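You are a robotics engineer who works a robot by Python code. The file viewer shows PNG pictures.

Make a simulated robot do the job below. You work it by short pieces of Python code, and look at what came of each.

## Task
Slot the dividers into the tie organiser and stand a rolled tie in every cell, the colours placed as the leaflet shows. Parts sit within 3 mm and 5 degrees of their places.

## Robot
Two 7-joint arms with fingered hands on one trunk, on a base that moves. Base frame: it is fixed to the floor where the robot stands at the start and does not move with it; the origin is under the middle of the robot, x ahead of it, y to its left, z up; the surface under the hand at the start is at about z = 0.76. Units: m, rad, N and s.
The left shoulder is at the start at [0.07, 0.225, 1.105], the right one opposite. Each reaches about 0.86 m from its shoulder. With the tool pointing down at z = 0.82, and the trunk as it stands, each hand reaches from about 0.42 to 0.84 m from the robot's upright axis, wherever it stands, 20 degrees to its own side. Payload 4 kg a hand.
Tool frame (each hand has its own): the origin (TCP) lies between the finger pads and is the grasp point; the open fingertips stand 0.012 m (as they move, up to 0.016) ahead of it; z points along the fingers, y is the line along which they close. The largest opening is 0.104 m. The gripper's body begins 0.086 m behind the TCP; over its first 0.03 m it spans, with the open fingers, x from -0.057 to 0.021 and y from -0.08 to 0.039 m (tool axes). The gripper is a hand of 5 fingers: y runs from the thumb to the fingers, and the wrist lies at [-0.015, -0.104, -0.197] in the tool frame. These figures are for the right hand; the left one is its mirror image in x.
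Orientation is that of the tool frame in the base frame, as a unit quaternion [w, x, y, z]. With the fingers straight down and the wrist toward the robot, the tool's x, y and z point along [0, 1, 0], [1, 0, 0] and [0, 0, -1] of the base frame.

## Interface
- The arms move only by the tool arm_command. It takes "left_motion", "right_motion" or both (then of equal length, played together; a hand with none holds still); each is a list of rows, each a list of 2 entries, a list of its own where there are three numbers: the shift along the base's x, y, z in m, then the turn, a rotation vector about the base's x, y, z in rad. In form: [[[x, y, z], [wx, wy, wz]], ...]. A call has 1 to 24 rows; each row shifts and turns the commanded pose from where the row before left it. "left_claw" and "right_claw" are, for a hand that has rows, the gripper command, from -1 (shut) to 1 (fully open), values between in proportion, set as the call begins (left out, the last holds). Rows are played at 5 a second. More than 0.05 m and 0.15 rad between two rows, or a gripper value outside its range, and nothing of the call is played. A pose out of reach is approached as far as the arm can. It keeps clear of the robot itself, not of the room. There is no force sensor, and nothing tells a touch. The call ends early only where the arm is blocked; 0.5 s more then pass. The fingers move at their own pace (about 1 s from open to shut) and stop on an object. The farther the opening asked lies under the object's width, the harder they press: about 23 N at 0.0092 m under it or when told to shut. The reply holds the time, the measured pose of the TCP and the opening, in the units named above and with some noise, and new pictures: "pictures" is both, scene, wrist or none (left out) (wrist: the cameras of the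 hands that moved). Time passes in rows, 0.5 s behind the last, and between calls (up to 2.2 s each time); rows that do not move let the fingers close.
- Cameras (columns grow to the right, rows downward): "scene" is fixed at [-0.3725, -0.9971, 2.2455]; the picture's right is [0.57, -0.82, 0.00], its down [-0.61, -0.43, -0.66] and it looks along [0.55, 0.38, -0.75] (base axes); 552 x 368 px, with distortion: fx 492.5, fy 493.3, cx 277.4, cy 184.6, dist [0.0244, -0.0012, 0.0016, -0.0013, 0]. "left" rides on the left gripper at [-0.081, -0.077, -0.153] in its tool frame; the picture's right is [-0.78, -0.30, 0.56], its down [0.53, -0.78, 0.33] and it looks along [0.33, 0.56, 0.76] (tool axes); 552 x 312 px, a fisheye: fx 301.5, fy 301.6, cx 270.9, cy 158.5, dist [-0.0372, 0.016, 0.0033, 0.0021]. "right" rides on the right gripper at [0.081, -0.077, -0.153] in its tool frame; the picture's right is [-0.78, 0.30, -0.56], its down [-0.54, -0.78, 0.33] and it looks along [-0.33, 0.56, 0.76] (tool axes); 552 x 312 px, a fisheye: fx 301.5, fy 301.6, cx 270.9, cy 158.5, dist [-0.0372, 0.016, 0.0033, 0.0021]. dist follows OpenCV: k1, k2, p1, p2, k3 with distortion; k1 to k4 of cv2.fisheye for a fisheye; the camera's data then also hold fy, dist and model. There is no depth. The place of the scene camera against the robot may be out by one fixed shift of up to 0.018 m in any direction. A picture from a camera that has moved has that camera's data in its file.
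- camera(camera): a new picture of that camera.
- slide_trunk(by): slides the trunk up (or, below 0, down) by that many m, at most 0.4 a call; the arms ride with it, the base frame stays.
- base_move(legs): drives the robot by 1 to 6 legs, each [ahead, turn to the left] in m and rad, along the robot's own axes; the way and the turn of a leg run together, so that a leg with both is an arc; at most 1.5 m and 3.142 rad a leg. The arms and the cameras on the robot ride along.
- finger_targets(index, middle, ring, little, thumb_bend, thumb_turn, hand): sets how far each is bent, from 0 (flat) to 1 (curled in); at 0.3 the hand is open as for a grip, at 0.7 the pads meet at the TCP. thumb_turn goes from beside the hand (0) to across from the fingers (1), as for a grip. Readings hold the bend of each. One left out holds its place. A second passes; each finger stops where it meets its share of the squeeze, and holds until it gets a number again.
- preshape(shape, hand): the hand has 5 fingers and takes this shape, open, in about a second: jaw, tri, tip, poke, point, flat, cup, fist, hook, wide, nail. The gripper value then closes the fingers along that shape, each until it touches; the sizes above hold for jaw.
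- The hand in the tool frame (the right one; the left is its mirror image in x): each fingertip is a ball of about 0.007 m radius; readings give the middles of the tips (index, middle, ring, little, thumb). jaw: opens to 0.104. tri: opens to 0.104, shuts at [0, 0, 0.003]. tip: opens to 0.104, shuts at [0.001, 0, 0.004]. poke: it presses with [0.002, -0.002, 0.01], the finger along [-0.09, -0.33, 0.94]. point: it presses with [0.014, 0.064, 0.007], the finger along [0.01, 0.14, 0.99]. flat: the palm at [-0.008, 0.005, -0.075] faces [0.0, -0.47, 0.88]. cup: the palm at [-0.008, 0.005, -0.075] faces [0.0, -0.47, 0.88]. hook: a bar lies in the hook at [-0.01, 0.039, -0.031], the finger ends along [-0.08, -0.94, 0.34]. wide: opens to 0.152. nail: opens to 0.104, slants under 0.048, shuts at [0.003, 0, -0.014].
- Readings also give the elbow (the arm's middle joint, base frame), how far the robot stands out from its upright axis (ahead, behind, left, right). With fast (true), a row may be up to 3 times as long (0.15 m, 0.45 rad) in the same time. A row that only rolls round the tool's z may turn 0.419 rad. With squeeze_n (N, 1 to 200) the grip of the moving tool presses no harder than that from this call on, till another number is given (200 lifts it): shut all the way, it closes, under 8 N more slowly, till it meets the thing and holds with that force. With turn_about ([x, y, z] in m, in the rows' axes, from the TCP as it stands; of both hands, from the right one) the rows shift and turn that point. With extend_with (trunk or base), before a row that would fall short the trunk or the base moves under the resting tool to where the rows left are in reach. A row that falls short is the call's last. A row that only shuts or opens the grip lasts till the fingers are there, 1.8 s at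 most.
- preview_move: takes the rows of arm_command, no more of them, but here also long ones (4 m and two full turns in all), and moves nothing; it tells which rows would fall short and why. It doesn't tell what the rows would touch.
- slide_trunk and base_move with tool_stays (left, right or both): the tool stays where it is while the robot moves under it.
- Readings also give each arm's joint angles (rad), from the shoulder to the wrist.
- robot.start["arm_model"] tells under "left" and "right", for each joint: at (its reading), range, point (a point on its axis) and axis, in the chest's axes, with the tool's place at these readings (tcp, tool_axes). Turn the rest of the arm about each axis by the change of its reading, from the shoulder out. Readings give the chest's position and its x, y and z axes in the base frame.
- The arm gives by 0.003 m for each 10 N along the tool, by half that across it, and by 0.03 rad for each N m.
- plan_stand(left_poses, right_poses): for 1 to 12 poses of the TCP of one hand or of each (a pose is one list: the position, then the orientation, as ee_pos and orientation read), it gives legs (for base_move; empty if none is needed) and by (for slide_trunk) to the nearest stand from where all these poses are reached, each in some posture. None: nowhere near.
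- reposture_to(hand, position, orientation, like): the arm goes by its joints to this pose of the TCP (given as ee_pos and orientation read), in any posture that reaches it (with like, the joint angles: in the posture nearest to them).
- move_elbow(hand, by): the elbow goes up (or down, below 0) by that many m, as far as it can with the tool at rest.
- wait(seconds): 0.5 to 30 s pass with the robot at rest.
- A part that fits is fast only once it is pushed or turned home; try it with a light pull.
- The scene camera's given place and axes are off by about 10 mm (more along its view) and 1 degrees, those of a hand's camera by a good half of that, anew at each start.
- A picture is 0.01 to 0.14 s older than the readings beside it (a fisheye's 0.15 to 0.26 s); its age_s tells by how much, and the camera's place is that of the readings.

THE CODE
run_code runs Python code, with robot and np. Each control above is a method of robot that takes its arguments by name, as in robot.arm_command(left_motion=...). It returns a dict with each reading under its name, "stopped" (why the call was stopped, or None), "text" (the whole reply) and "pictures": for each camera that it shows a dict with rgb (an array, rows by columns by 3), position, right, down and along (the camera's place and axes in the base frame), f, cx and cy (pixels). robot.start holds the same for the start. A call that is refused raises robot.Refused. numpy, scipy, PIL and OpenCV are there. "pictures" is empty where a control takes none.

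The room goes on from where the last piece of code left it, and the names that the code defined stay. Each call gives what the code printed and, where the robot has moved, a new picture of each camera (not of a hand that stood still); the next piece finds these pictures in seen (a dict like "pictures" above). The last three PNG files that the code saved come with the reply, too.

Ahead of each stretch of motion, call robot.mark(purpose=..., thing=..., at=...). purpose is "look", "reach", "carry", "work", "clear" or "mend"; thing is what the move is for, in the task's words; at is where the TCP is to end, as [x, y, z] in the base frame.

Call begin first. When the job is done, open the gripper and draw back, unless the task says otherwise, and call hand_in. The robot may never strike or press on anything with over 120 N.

Request:
begin()

```text
The code runs in /workdir/runs/start0.
clock: 0.0
left_ee_pos: [0.5473, -0.0653, 1.105]
left_orientation: [-0.001, 0.708, 0.706, 0.0]
left_opening: 0.1033
left_shape: jaw
left_bend: [0.3, 0.3, 0.3, 0.3, 0.3, 0.97]
left_fingertips: [[-0.0064, 0.0579, 0.0032], [0.0114, 0.059, 0.0039], [0.0283, 0.0603, -0.0003], [0.0425, 0.0562, -0.0191], [0.0004, -0.0588, 0.0016]]
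left_joint angles: [1.578, -0.04, -0.93, 1.452, 0.768, -2.011, 1.084]
left_elbow: [0.4022, 0.1934, 1.1197]
right_ee_pos: [0.3679, -0.4552, 1.1068]
right_orientation: [-0.001, 0.707, 0.707, 0.001]
right_opening: 0.1036
right_shape: jaw
right_bend: [0.3, 0.3, 0.3, 0.3, 0.3, 0.97]
right_fingertips: [[0.0066, 0.0582, 0.0031], [-0.0112, 0.0586, 0.0037], [-0.0284, 0.0588, 0.0005], [-0.0436, 0.0569, -0.019], [-0.0002, -0.0586, 0.0027]]
right_joint angles: [0.789, 2.14, -0.438, 2.037, 2.004, -1.115, 0.195]
right_elbow: [-0.0369, -0.5078, 1.2385]
trunk travel left (down, up): [-0.6, 0.34]
robot x, y, heading: [-0.0003, -0.0009, -0.0]
stands out: [0.625, 0.27, 0.308, 0.579]
chest position: [-0.0, 0.0002, 1.106]
chest axes: [[1.0, 0.0, -0.0001], [0.0, 1.0, 0.0002], [0.0001, -0.0002, 1.0]]
at 0 s; pictures: scene, right, left
```

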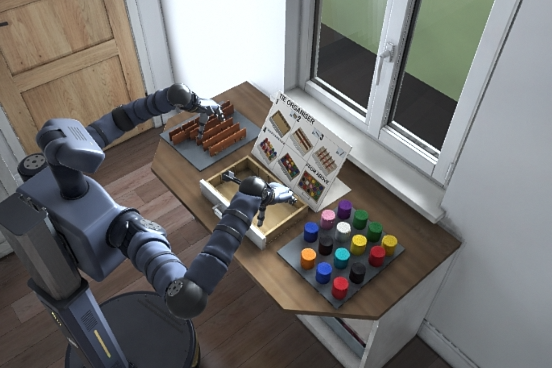

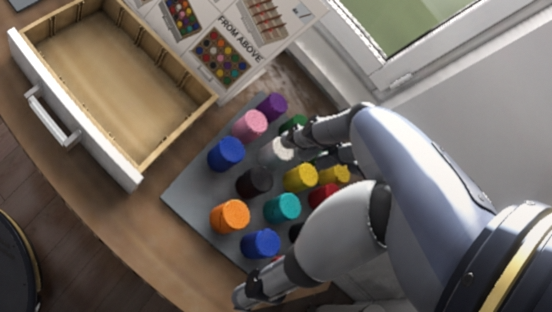

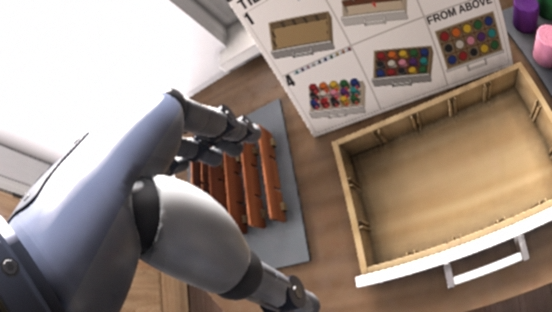

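```python
import numpy as np, cv2, os, pickle
from PIL import Image
print(os.getcwd())
print(robot.start.keys())
for k,v in robot.start['pictures'].items():
    print(k,{a:(b if a!='rgb' else b.shape) for a,b in v.items()})
print(robot.start['arm_model'])
P0=robot.start['pictures']
def up(img,box,s,name):
    x0,y0,x1,y1=box
    c=img[y0:y1,x0:x1]
    c=cv2.resize(c,None,fx=s,fy=s,interpolation=cv2.INTER_CUBIC)
    Image.fromarray(c).save(name)
up(P0['scene']['rgb'],(140,70,420,320),5,'s.png')
up(P0['left']['rgb'],(0,0,552,312),3,'l.png')
up(P0['right']['rgb'],(0,0,552,312),3,'r.png')
```

```text
/workdir/runs/start0
dict_keys(['stopped', 'text', 'clock', 'left_ee_pos', 'left_orientation', 'left_opening', 'left_shape', 'left_bend', 'left_fingertips', 'left_joint angles', 'left_elbow', 'right_ee_pos', 'right_orientation', 'right_opening', 'right_shape', 'right_bend', 'right_fingertips', 'right_joint angles', 'right_elbow', 'trunk travel left (down, up)', 'robot x, y, heading', 'stands out', 'chest position', 'chest axes', 'pictures', 'arm_model'])
scene {'position': array([-0.3725, -0.9971,  2.2455]), 'right': array([ 0.5699, -0.8217,  0.    ]), 'down': array([-0.6142, -0.426 , -0.6643]), 'along': array([ 0.5459,  0.3786, -0.7474]), 'f': 492.5, 'cx': 277.4, 'cy': 184.6, 'fy': 493.3, 'dist': array([ 0.0244, -0.0012,  0.0016, -0.0013,  0.    ]), 'model': 'radial', 'age_s': 0.099, 'rgb': (368, 552, 3)}
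right {'position': array([ 0.2909, -0.3736,  1.2588]), 'right': array([ 0.2965, -0.7764,  0.556 ]), 'down': array([-0.7761, -0.5352, -0.3334]), 'along': array([ 0.5565, -0.3327, -0.7614]), 'f': 301.5, 'cx': 270.9, 'cy': 158.5, 'fy': 301.6, 'dist': array([-0.0372,  0.016 ,  0.0033,  0.0021]), 'model': 'fisheye', 'age_s': 0.2, 'rgb': (312, 552, 3)}
left {'position': array([ 0.4706, -0.1493,  1.2573]), 'right': array([-0.2949, -0.7763, -0.5571]), 'down': array([-0.7764,  0.5345, -0.3339]), 'along': array([ 0.557 ,  0.3341, -0.7603]), 'f': 301.5, 'cx': 270.9, 'cy': 158.5, 'fy': 301.6, 'dist': array([-0.0372,  0.016 ,  0.0033,  0.0021]), 'model': 'fisheye', 'age_s': 0.237, 'rgb': (312, 552, 3)}
{'left': {'at': [1.5783, -0.04102, -0.93044, 1.45176, 0.76847, -2.0101, 1.08455], 'range': [[-1.15192, 2.96706], [-0.40143, 2.56563], [-2.56563, 2.56563], [0.03491, 2.51327], [-2.86234, 2.86234], [-2.00713, 2.00713], [-3.00197, 3.00197]], 'point': [[0.0698, 0.1552, 0.0], [0.0698, 0.2252, 0.0], [0.1688, 0.2212, 0.0008], [0.3988, 0.1957, 0.0145], [0.4268, 0.1174, 0.0721], [0.444, -0.0513, 0.1974], [0.4772, -0.0513, 0.1535]], 'axis': [[0.0, -1.0, 0.0002], [-0.0076, 0.0002, 1.0], [-0.9991, 0.041, -0.0076], [-0.0184, -0.5972, -0.8019], [-0.0816, 0.8003, -0.5941], [-0.7058, -0.4673, -0.5325], [-0.6022, -0.0002, 0.7983]], 'slides': [False, False, False, False, False, False, False], 'tcp': [0.5486, -0.0663, 0.0002], 'tool_axes': [[-0.0001, 1.0, 0.0001], [1.0, 0.0001, 0.0005], [0.0005, 0.0001, -1.0]]}, 'right': {'at': [0.78854, 2.13995, -0.43755, 2.03732, 2.00346, -1.11474, 0.19548], 'range': [[-1.15192, 2.96706], [-0.40143, 2.56563], [-2.56563, 2.56563], [0.03491, 2.51327], [-2.86234, 2.86234], [-2.00713, 2.00713], [-3.00197, 3.00197]], 'point': [[0.0698, -0.1548, 0.0001], [0.0698, -0.2248, 0.0001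], [0.032, -0.3082, 0.0377], [-0.0385, -0.5073, 0.1333], [0.0588, -0.507, 0.1613], [0.2629, -0.4701, 0.1989], [0.296, -0.4701, 0.155]], 'axis': [[0.0, -1.0, 0.0002], [-0.7048, -0.0001, -0.7094], [-0.3823, -0.8423, 0.38], [-0.2427, 0.4883, 0.8383], [0.9683, 0.1751, 0.1783], [0.1559, -0.9809, 0.1163], [0.6018, 0.001, -0.7986]], 'slides': [False, False, False, False, False, False, False], 'tcp': [0.3673, -0.4549, 0.0017], 'tool_axes': [[-0.0008, 1.0, 0.0007], [1.0, 0.0008, 0.0], [0.0, 0.0007, -1.0]]}}
at 0 s; pictures: s.png, l.png, r.png
```

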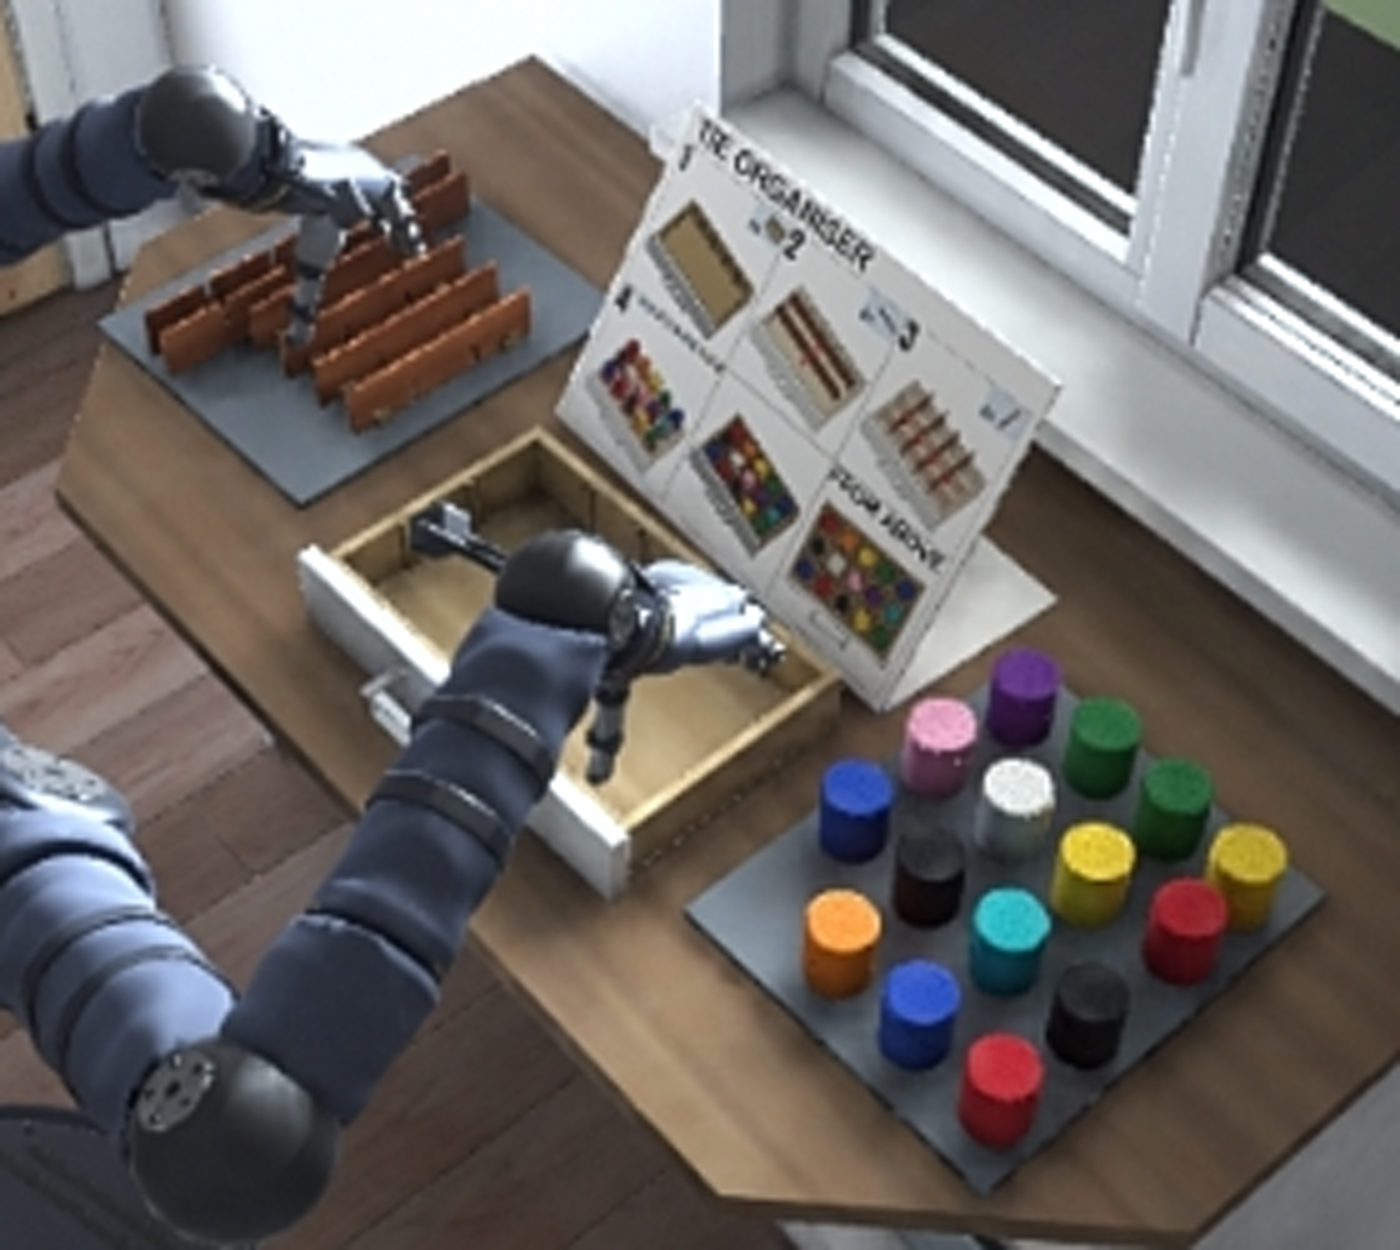

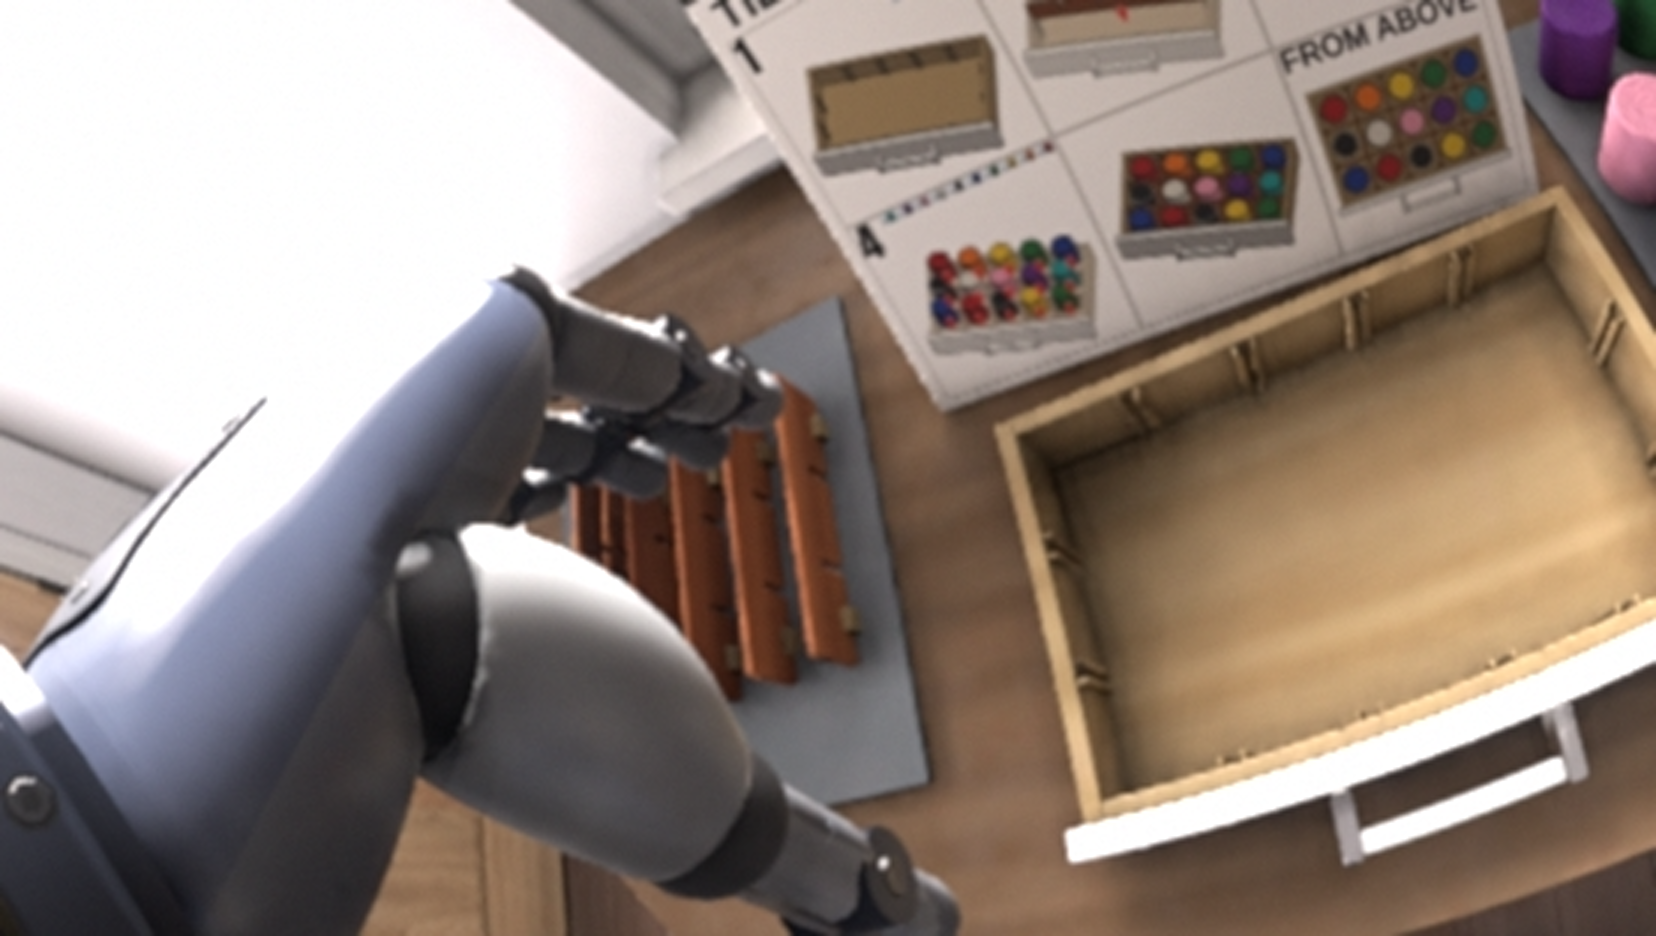

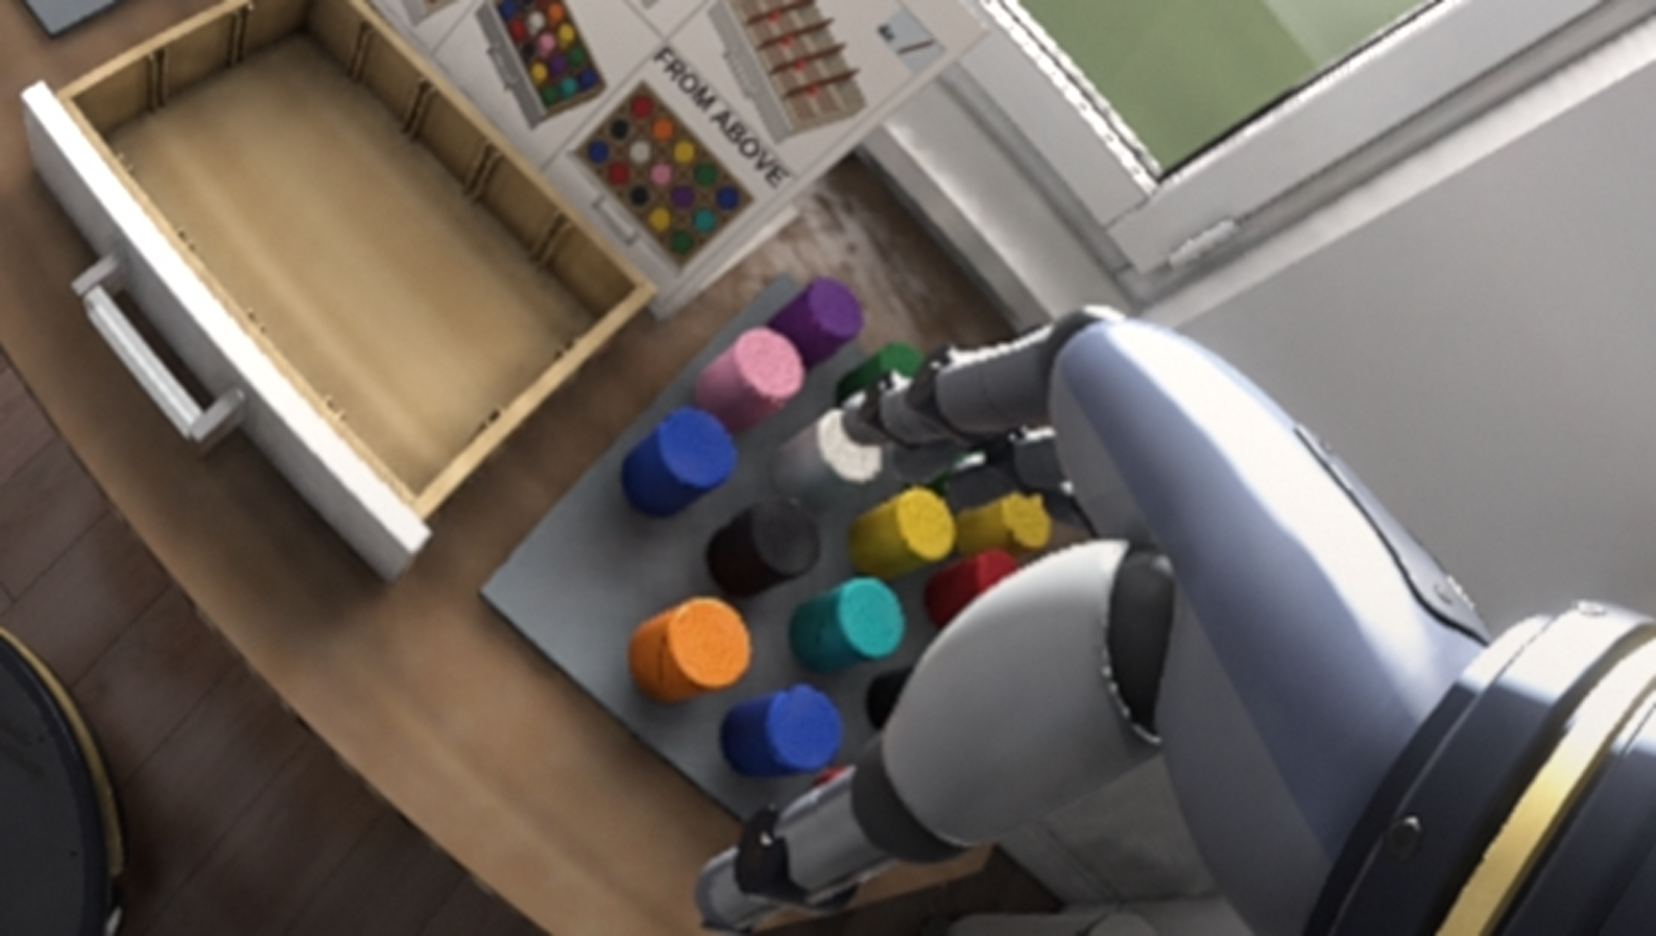

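```python
from scipy.spatial.transform import Rotation as Rot
from scipy.optimize import least_squares
def grab(cam,n=6):
    ps=[robot.camera(camera=cam) for i in range(n)]
    p=dict(ps[-1]['pictures'][cam])
    p['rgb']=np.clip(np.mean([q['pictures'][cam]['rgb'].astype(float) for q in ps],0)+.5,0,255).astype(np.uint8)
    for k in ['position','right','down','along']:
        p[k]=np.mean([q['pictures'][cam][k] for q in ps],0)
    p['reads']=[{k:v for k,v in q.items() if k not in('pictures',)} for q in ps]
    return p
S0=grab('scene',8);L0=grab('left',8);R0=grab('right',8)
print(L0['reads'][-1]['text'])
def Rm(p):
    M=np.array([p['right'],p['down'],p['along']]).T
    u,s,vt=np.linalg.svd(M);return u@vt
def proj(p,X):
    X=np.atleast_2d(np.array(X,float))
    c=(X-p['position'])@Rm(p)
    d=p['dist']
    if p['model']=='fisheye':
        r=np.hypot(c[:,0],c[:,1]);th=np.arctan2(r,c[:,2])
        td=th*(1+d[0]*th**2+d[1]*th**4+d[2]*th**6+d[3]*th**8)
        s=td/np.maximum(r,1e-12)
        return np.stack([p['f']*c[:,0]*s+p['cx'],p['fy']*c[:,1]*s+p['cy']],1)
    x=c[:,0]/c[:,2];y=c[:,1]/c[:,2];r2=x*x+y*y
    k=1+d[0]*r2+d[1]*r2**2+d[4]*r2**3
    xd=x*k+2*d[2]*x*y+d[3]*(r2+2*x*x);yd=y*k+d[2]*(r2+2*y*y)+2*d[3]*x*y
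    return np.stack([p['f']*xd+p['cx'],p['fy']*yd+p['cy']],1)
def rays(p,uv):
    uv=np.atleast_2d(np.array(uv,float))
    K=np.array([[p['f'],0,p['cx']],[0,p['fy'],p['cy']],[0,0,1]])
    if p['model']=='fisheye':
        d=p['dist'];xd=(uv[:,0]-p['cx'])/p['f'];yd=(uv[:,1]-p['cy'])/p['fy']
        td=np.hypot(xd,yd);th=td.copy()
        for i in range(20):
            th=td/(1+d[0]*th**2+d[1]*th**4+d[2]*th**6+d[3]*th**8)
        s=np.sin(th)/np.maximum(td,1e-12)
        c=np.stack([xd*s,yd*s,np.cos(th)],1)
    else:
        n=cv2.undistortPoints(uv[:,None,:],K,np.array(p['dist']))[:,0]
        c=np.c_[n,np.ones(len(n))];c/=np.linalg.norm(c,axis=1)[:,None]
    return c@Rm(p).T
def back(p,uv,z):
    r=rays(p,uv);t=(z-p['position'][2])/r[:,2]
    return p['position']+r*t[:,None]
def tri(obs):
    A=np.zeros((3,3));b=np.zeros(3)
    for p,uv in obs:
        r=rays(p,uv)[0];M=np.eye(3)-np.outer(r,r);A+=M;b+=M@p['position']
    X=np.linalg.solve(A,b)
    return X,[np.round(proj(p,X)[0]-uv,1) for p,uv in obs]
def ortho(p,z,xr,yr,res=0.0005,grid=0.05):
    xs=np.arange(xr[1],xr[0],-res);ys=np.arange(yr[1],yr[0],-res)
    X,Y=np.meshgrid(xs,ys,indexing='ij')
    uv=proj(p,np.c_[X.ravel(),Y.ravel(),np.full(X.size,z)]).astype(np.float32)
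    im=cv2.remap(p['rgb'],uv[:,0].reshape(X.shape),uv[:,1].reshape(X.shape),cv2.INTER_CUBIC)
    if grid:
        for x in np.arange(np.ceil(xr[0]/grid)*grid,xr[1],grid):
            r=int(round((xr[1]-x)/res));cv2.line(im,(0,r),(12,r),(0,255,255),1);cv2.putText(im,'%.3f'%x,(14,r+4),0,0.4,(0,255,255),1)
            for y in np.arange(np.ceil(yr[0]/grid)*grid,yr[1],grid):
                c=int(round((yr[1]-y)/res));cv2.drawMarker(im,(c,r),(0,255,255),cv2.MARKER_CROSS,7,1)
        for y in np.arange(np.ceil(yr[0]/grid)*grid,yr[1],grid):
            c=int(round((yr[1]-y)/res));cv2.putText(im,'%.3f'%y,(c-20,14),0,0.4,(0,255,255),1)
    return im
def save(im,n): Image.fromarray(im).save(n)
def zoom(p,box,s,name=None,step=10,pts=None,lines=None,gamma=1.0):
    x0,y0,x1,y1=box
    c=cv2.resize(p['rgb'][y0:y1,x0:x1],None,fx=s,fy=s,interpolation=cv2.INTER_CUBIC)
    if gamma!=1: c=(255*(c/255.)**gamma).astype(np.uint8)
    T=lambda u,v:(int(round((u-x0+.5)*s-.5)),int(round((v-y0+.5)*s-.5)))
    if step:
        for u in range(-(-x0//step)*step,x1,step):
            a=T(u,y0);cv2.line(c,(a[0],0),(a[0],8),(0,255,255),1);cv2.putText(c,str(u),(a[0]-12,20),0,0.38,(0,255,255),1)
        for v in range(-(-y0//step)*step,y1,step):
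            a=T(x0,v);cv2.line(c,(0,a[1]),(8,a[1]),(0,255,255),1);cv2.putText(c,str(v),(10,a[1]+4),0,0.38,(0,255,255),1)
    if pts is not None:
        for q in proj(p,pts): cv2.drawMarker(c,T(*q),(0,255,0),cv2.MARKER_CROSS,9,1)
    if lines is not None:
        for a,b in lines:
            q=proj(p,np.linspace(a,b,20));cv2.polylines(c,[np.array([T(*w) for w in q])],False,(0,255,0),1,cv2.LINE_AA)
    if name: save(c,name)
    return c
zoom(S0,(150,85,270,180),11,'a.png')
zoom(S0,(245,85,360,220),10,'b.png')
zoom(L0,(160,80,330,280),7,'c.png')
```

```text
taken
at 0 s; pictures: a.png, b.png, c.png
```

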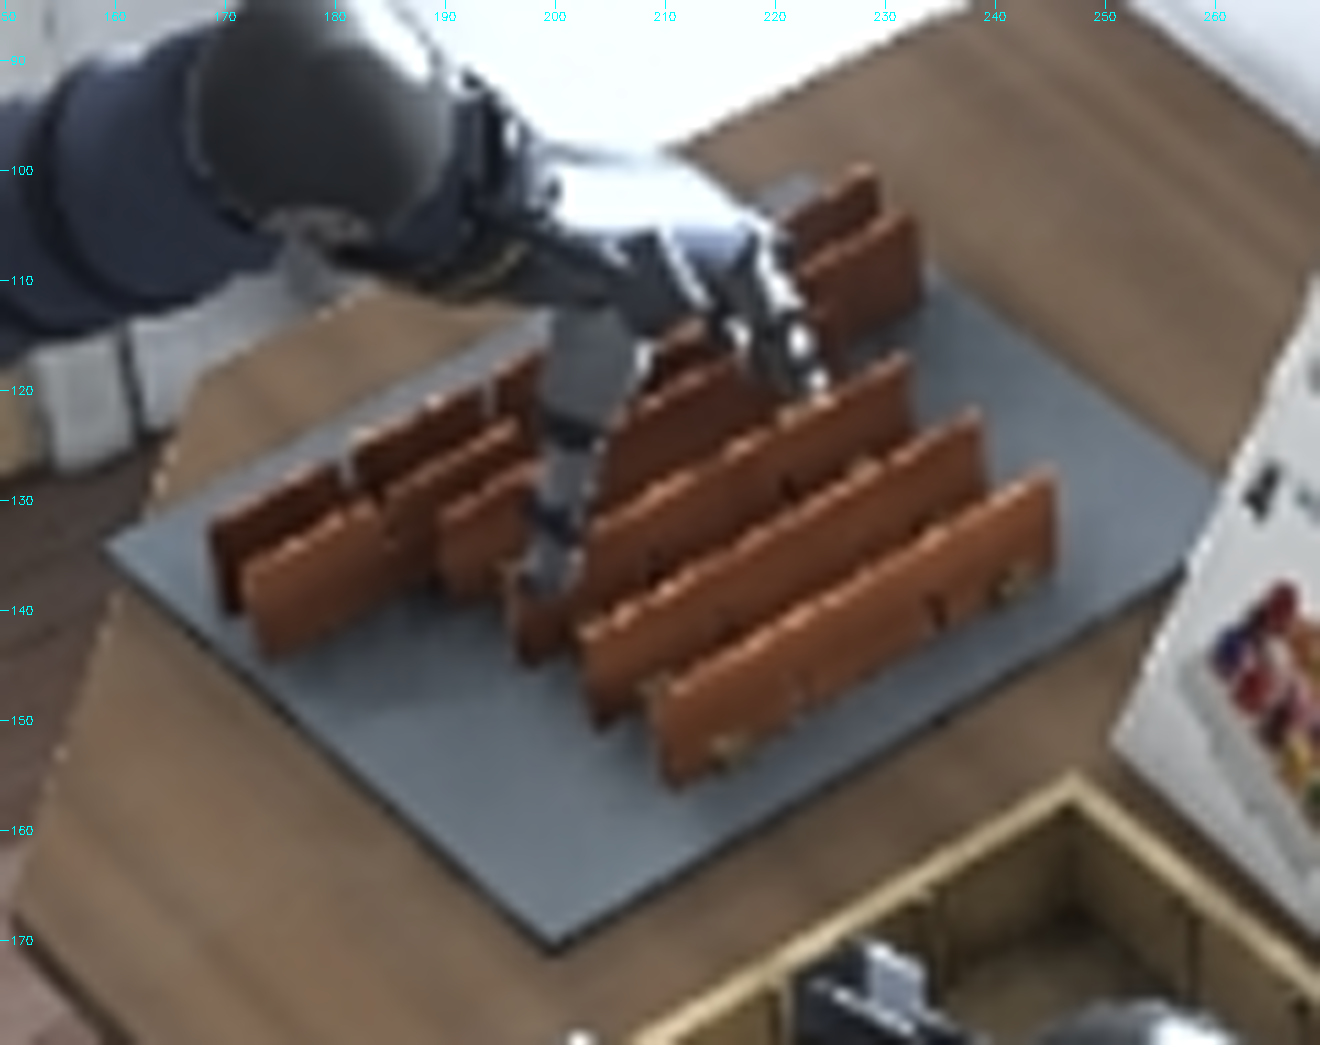

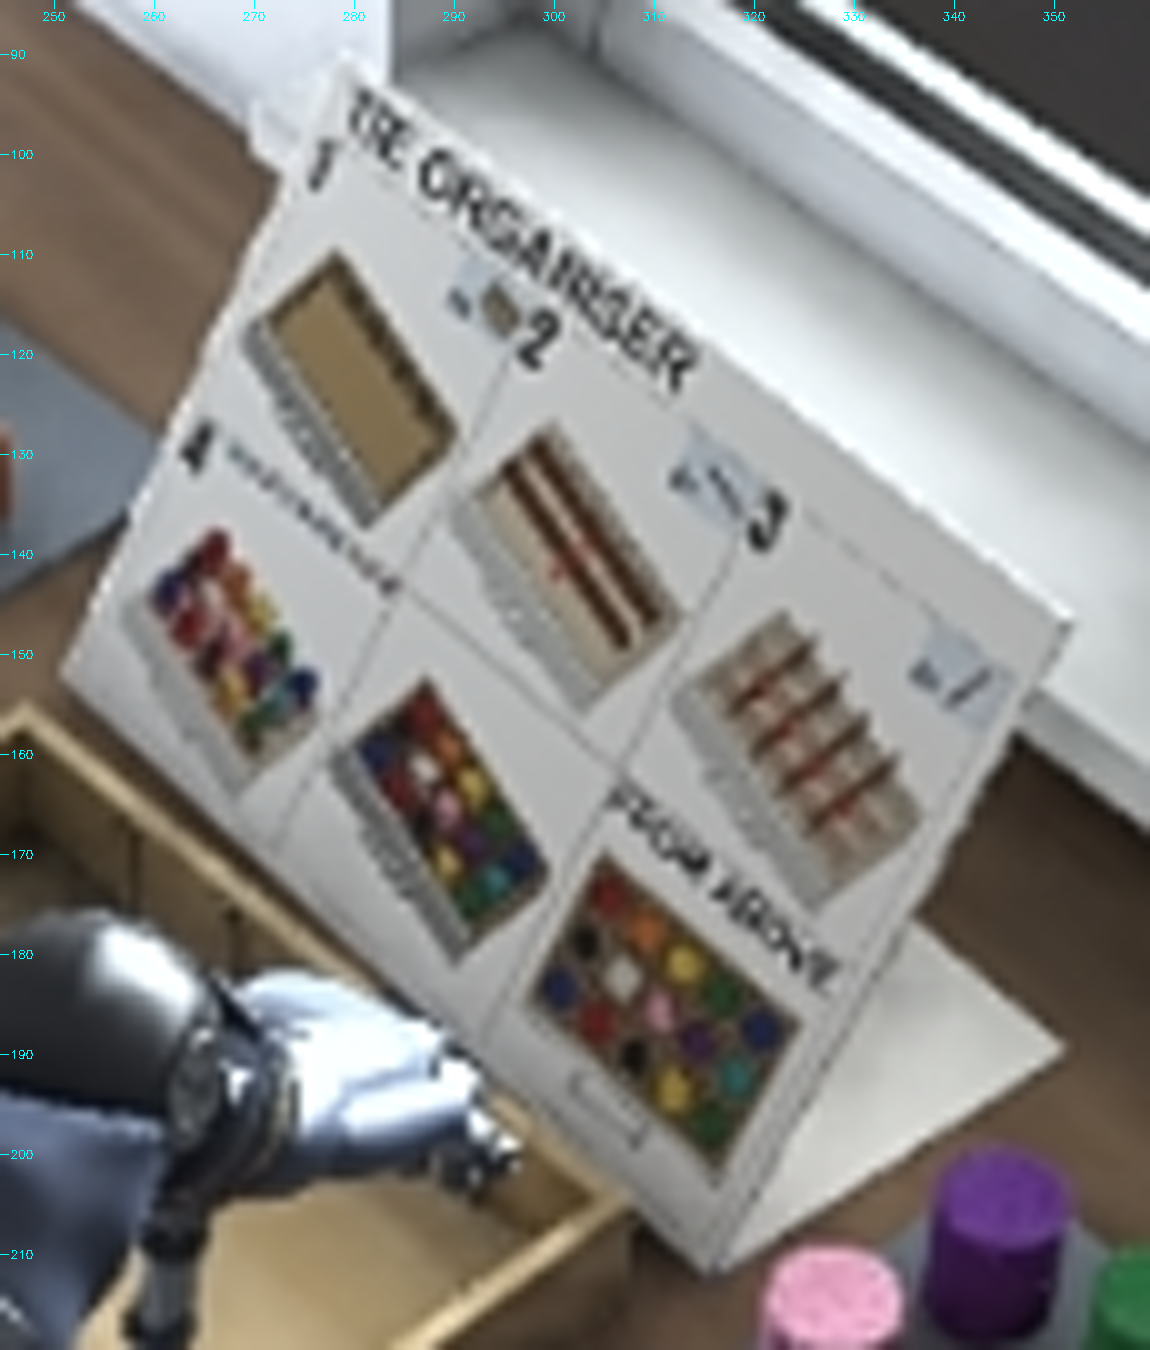

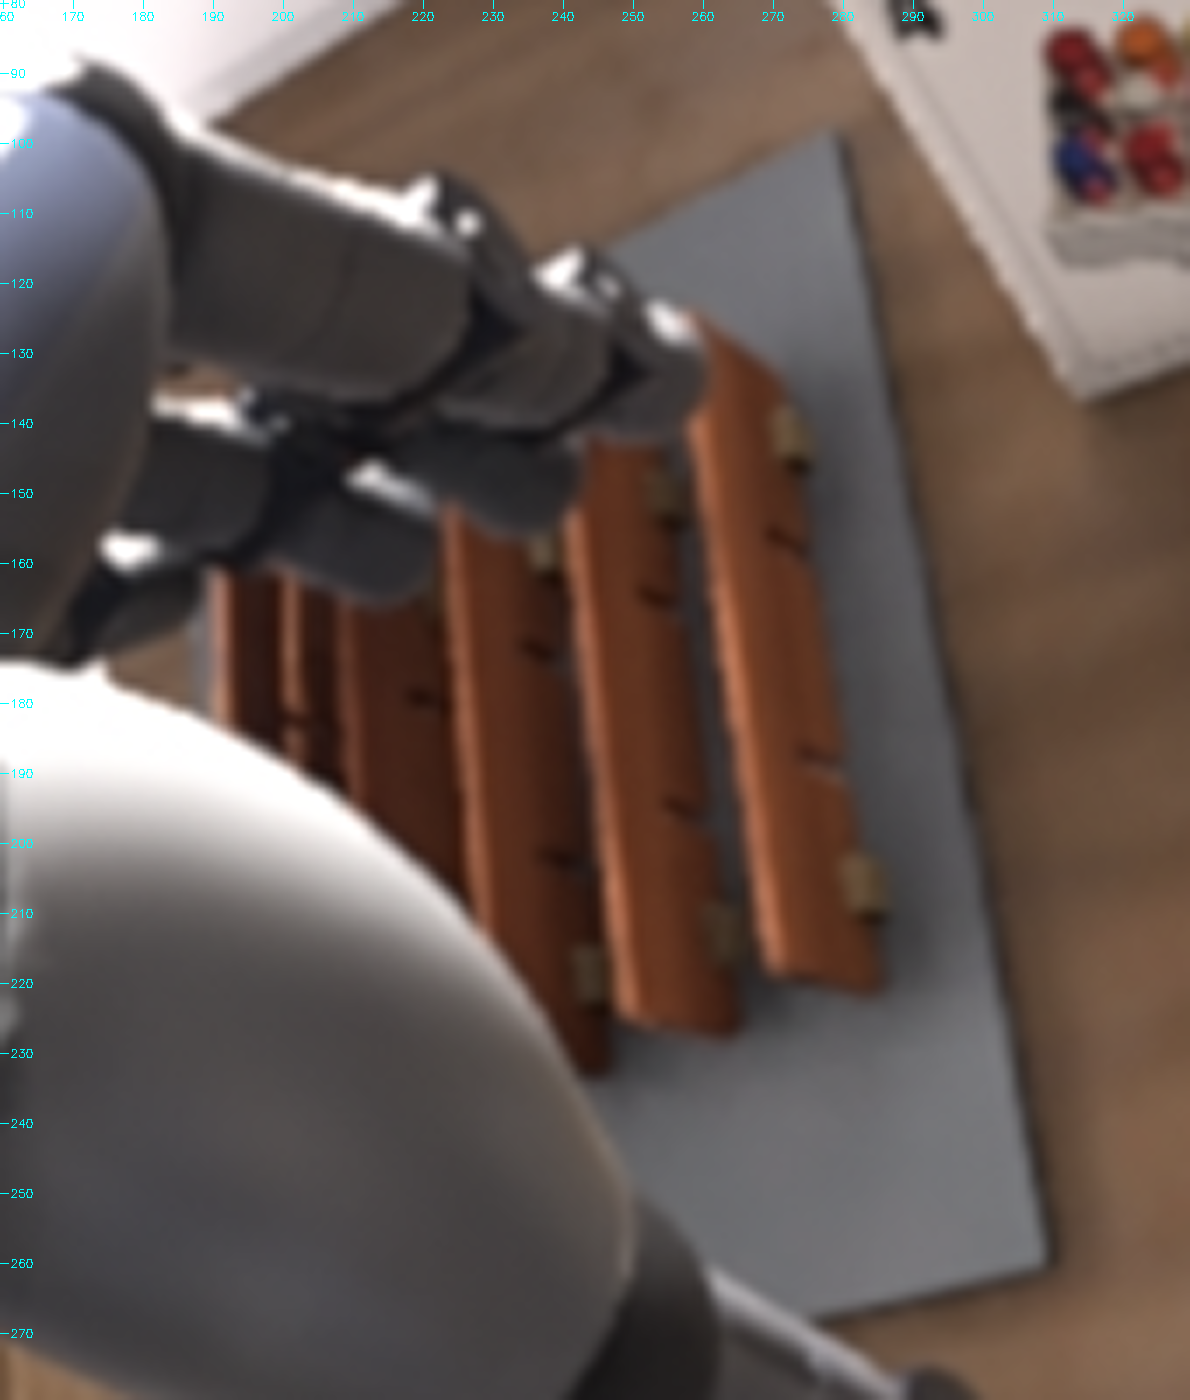

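```python
zoom(L0,(320,50,552,295),6,'a.png')
zoom(R0,(0,0,230,205),6,'b.png')
zoom(S0,(190,145,320,260),10,'c.png')
```

```text
at 0 s; pictures: a.png, b.png, c.png
```

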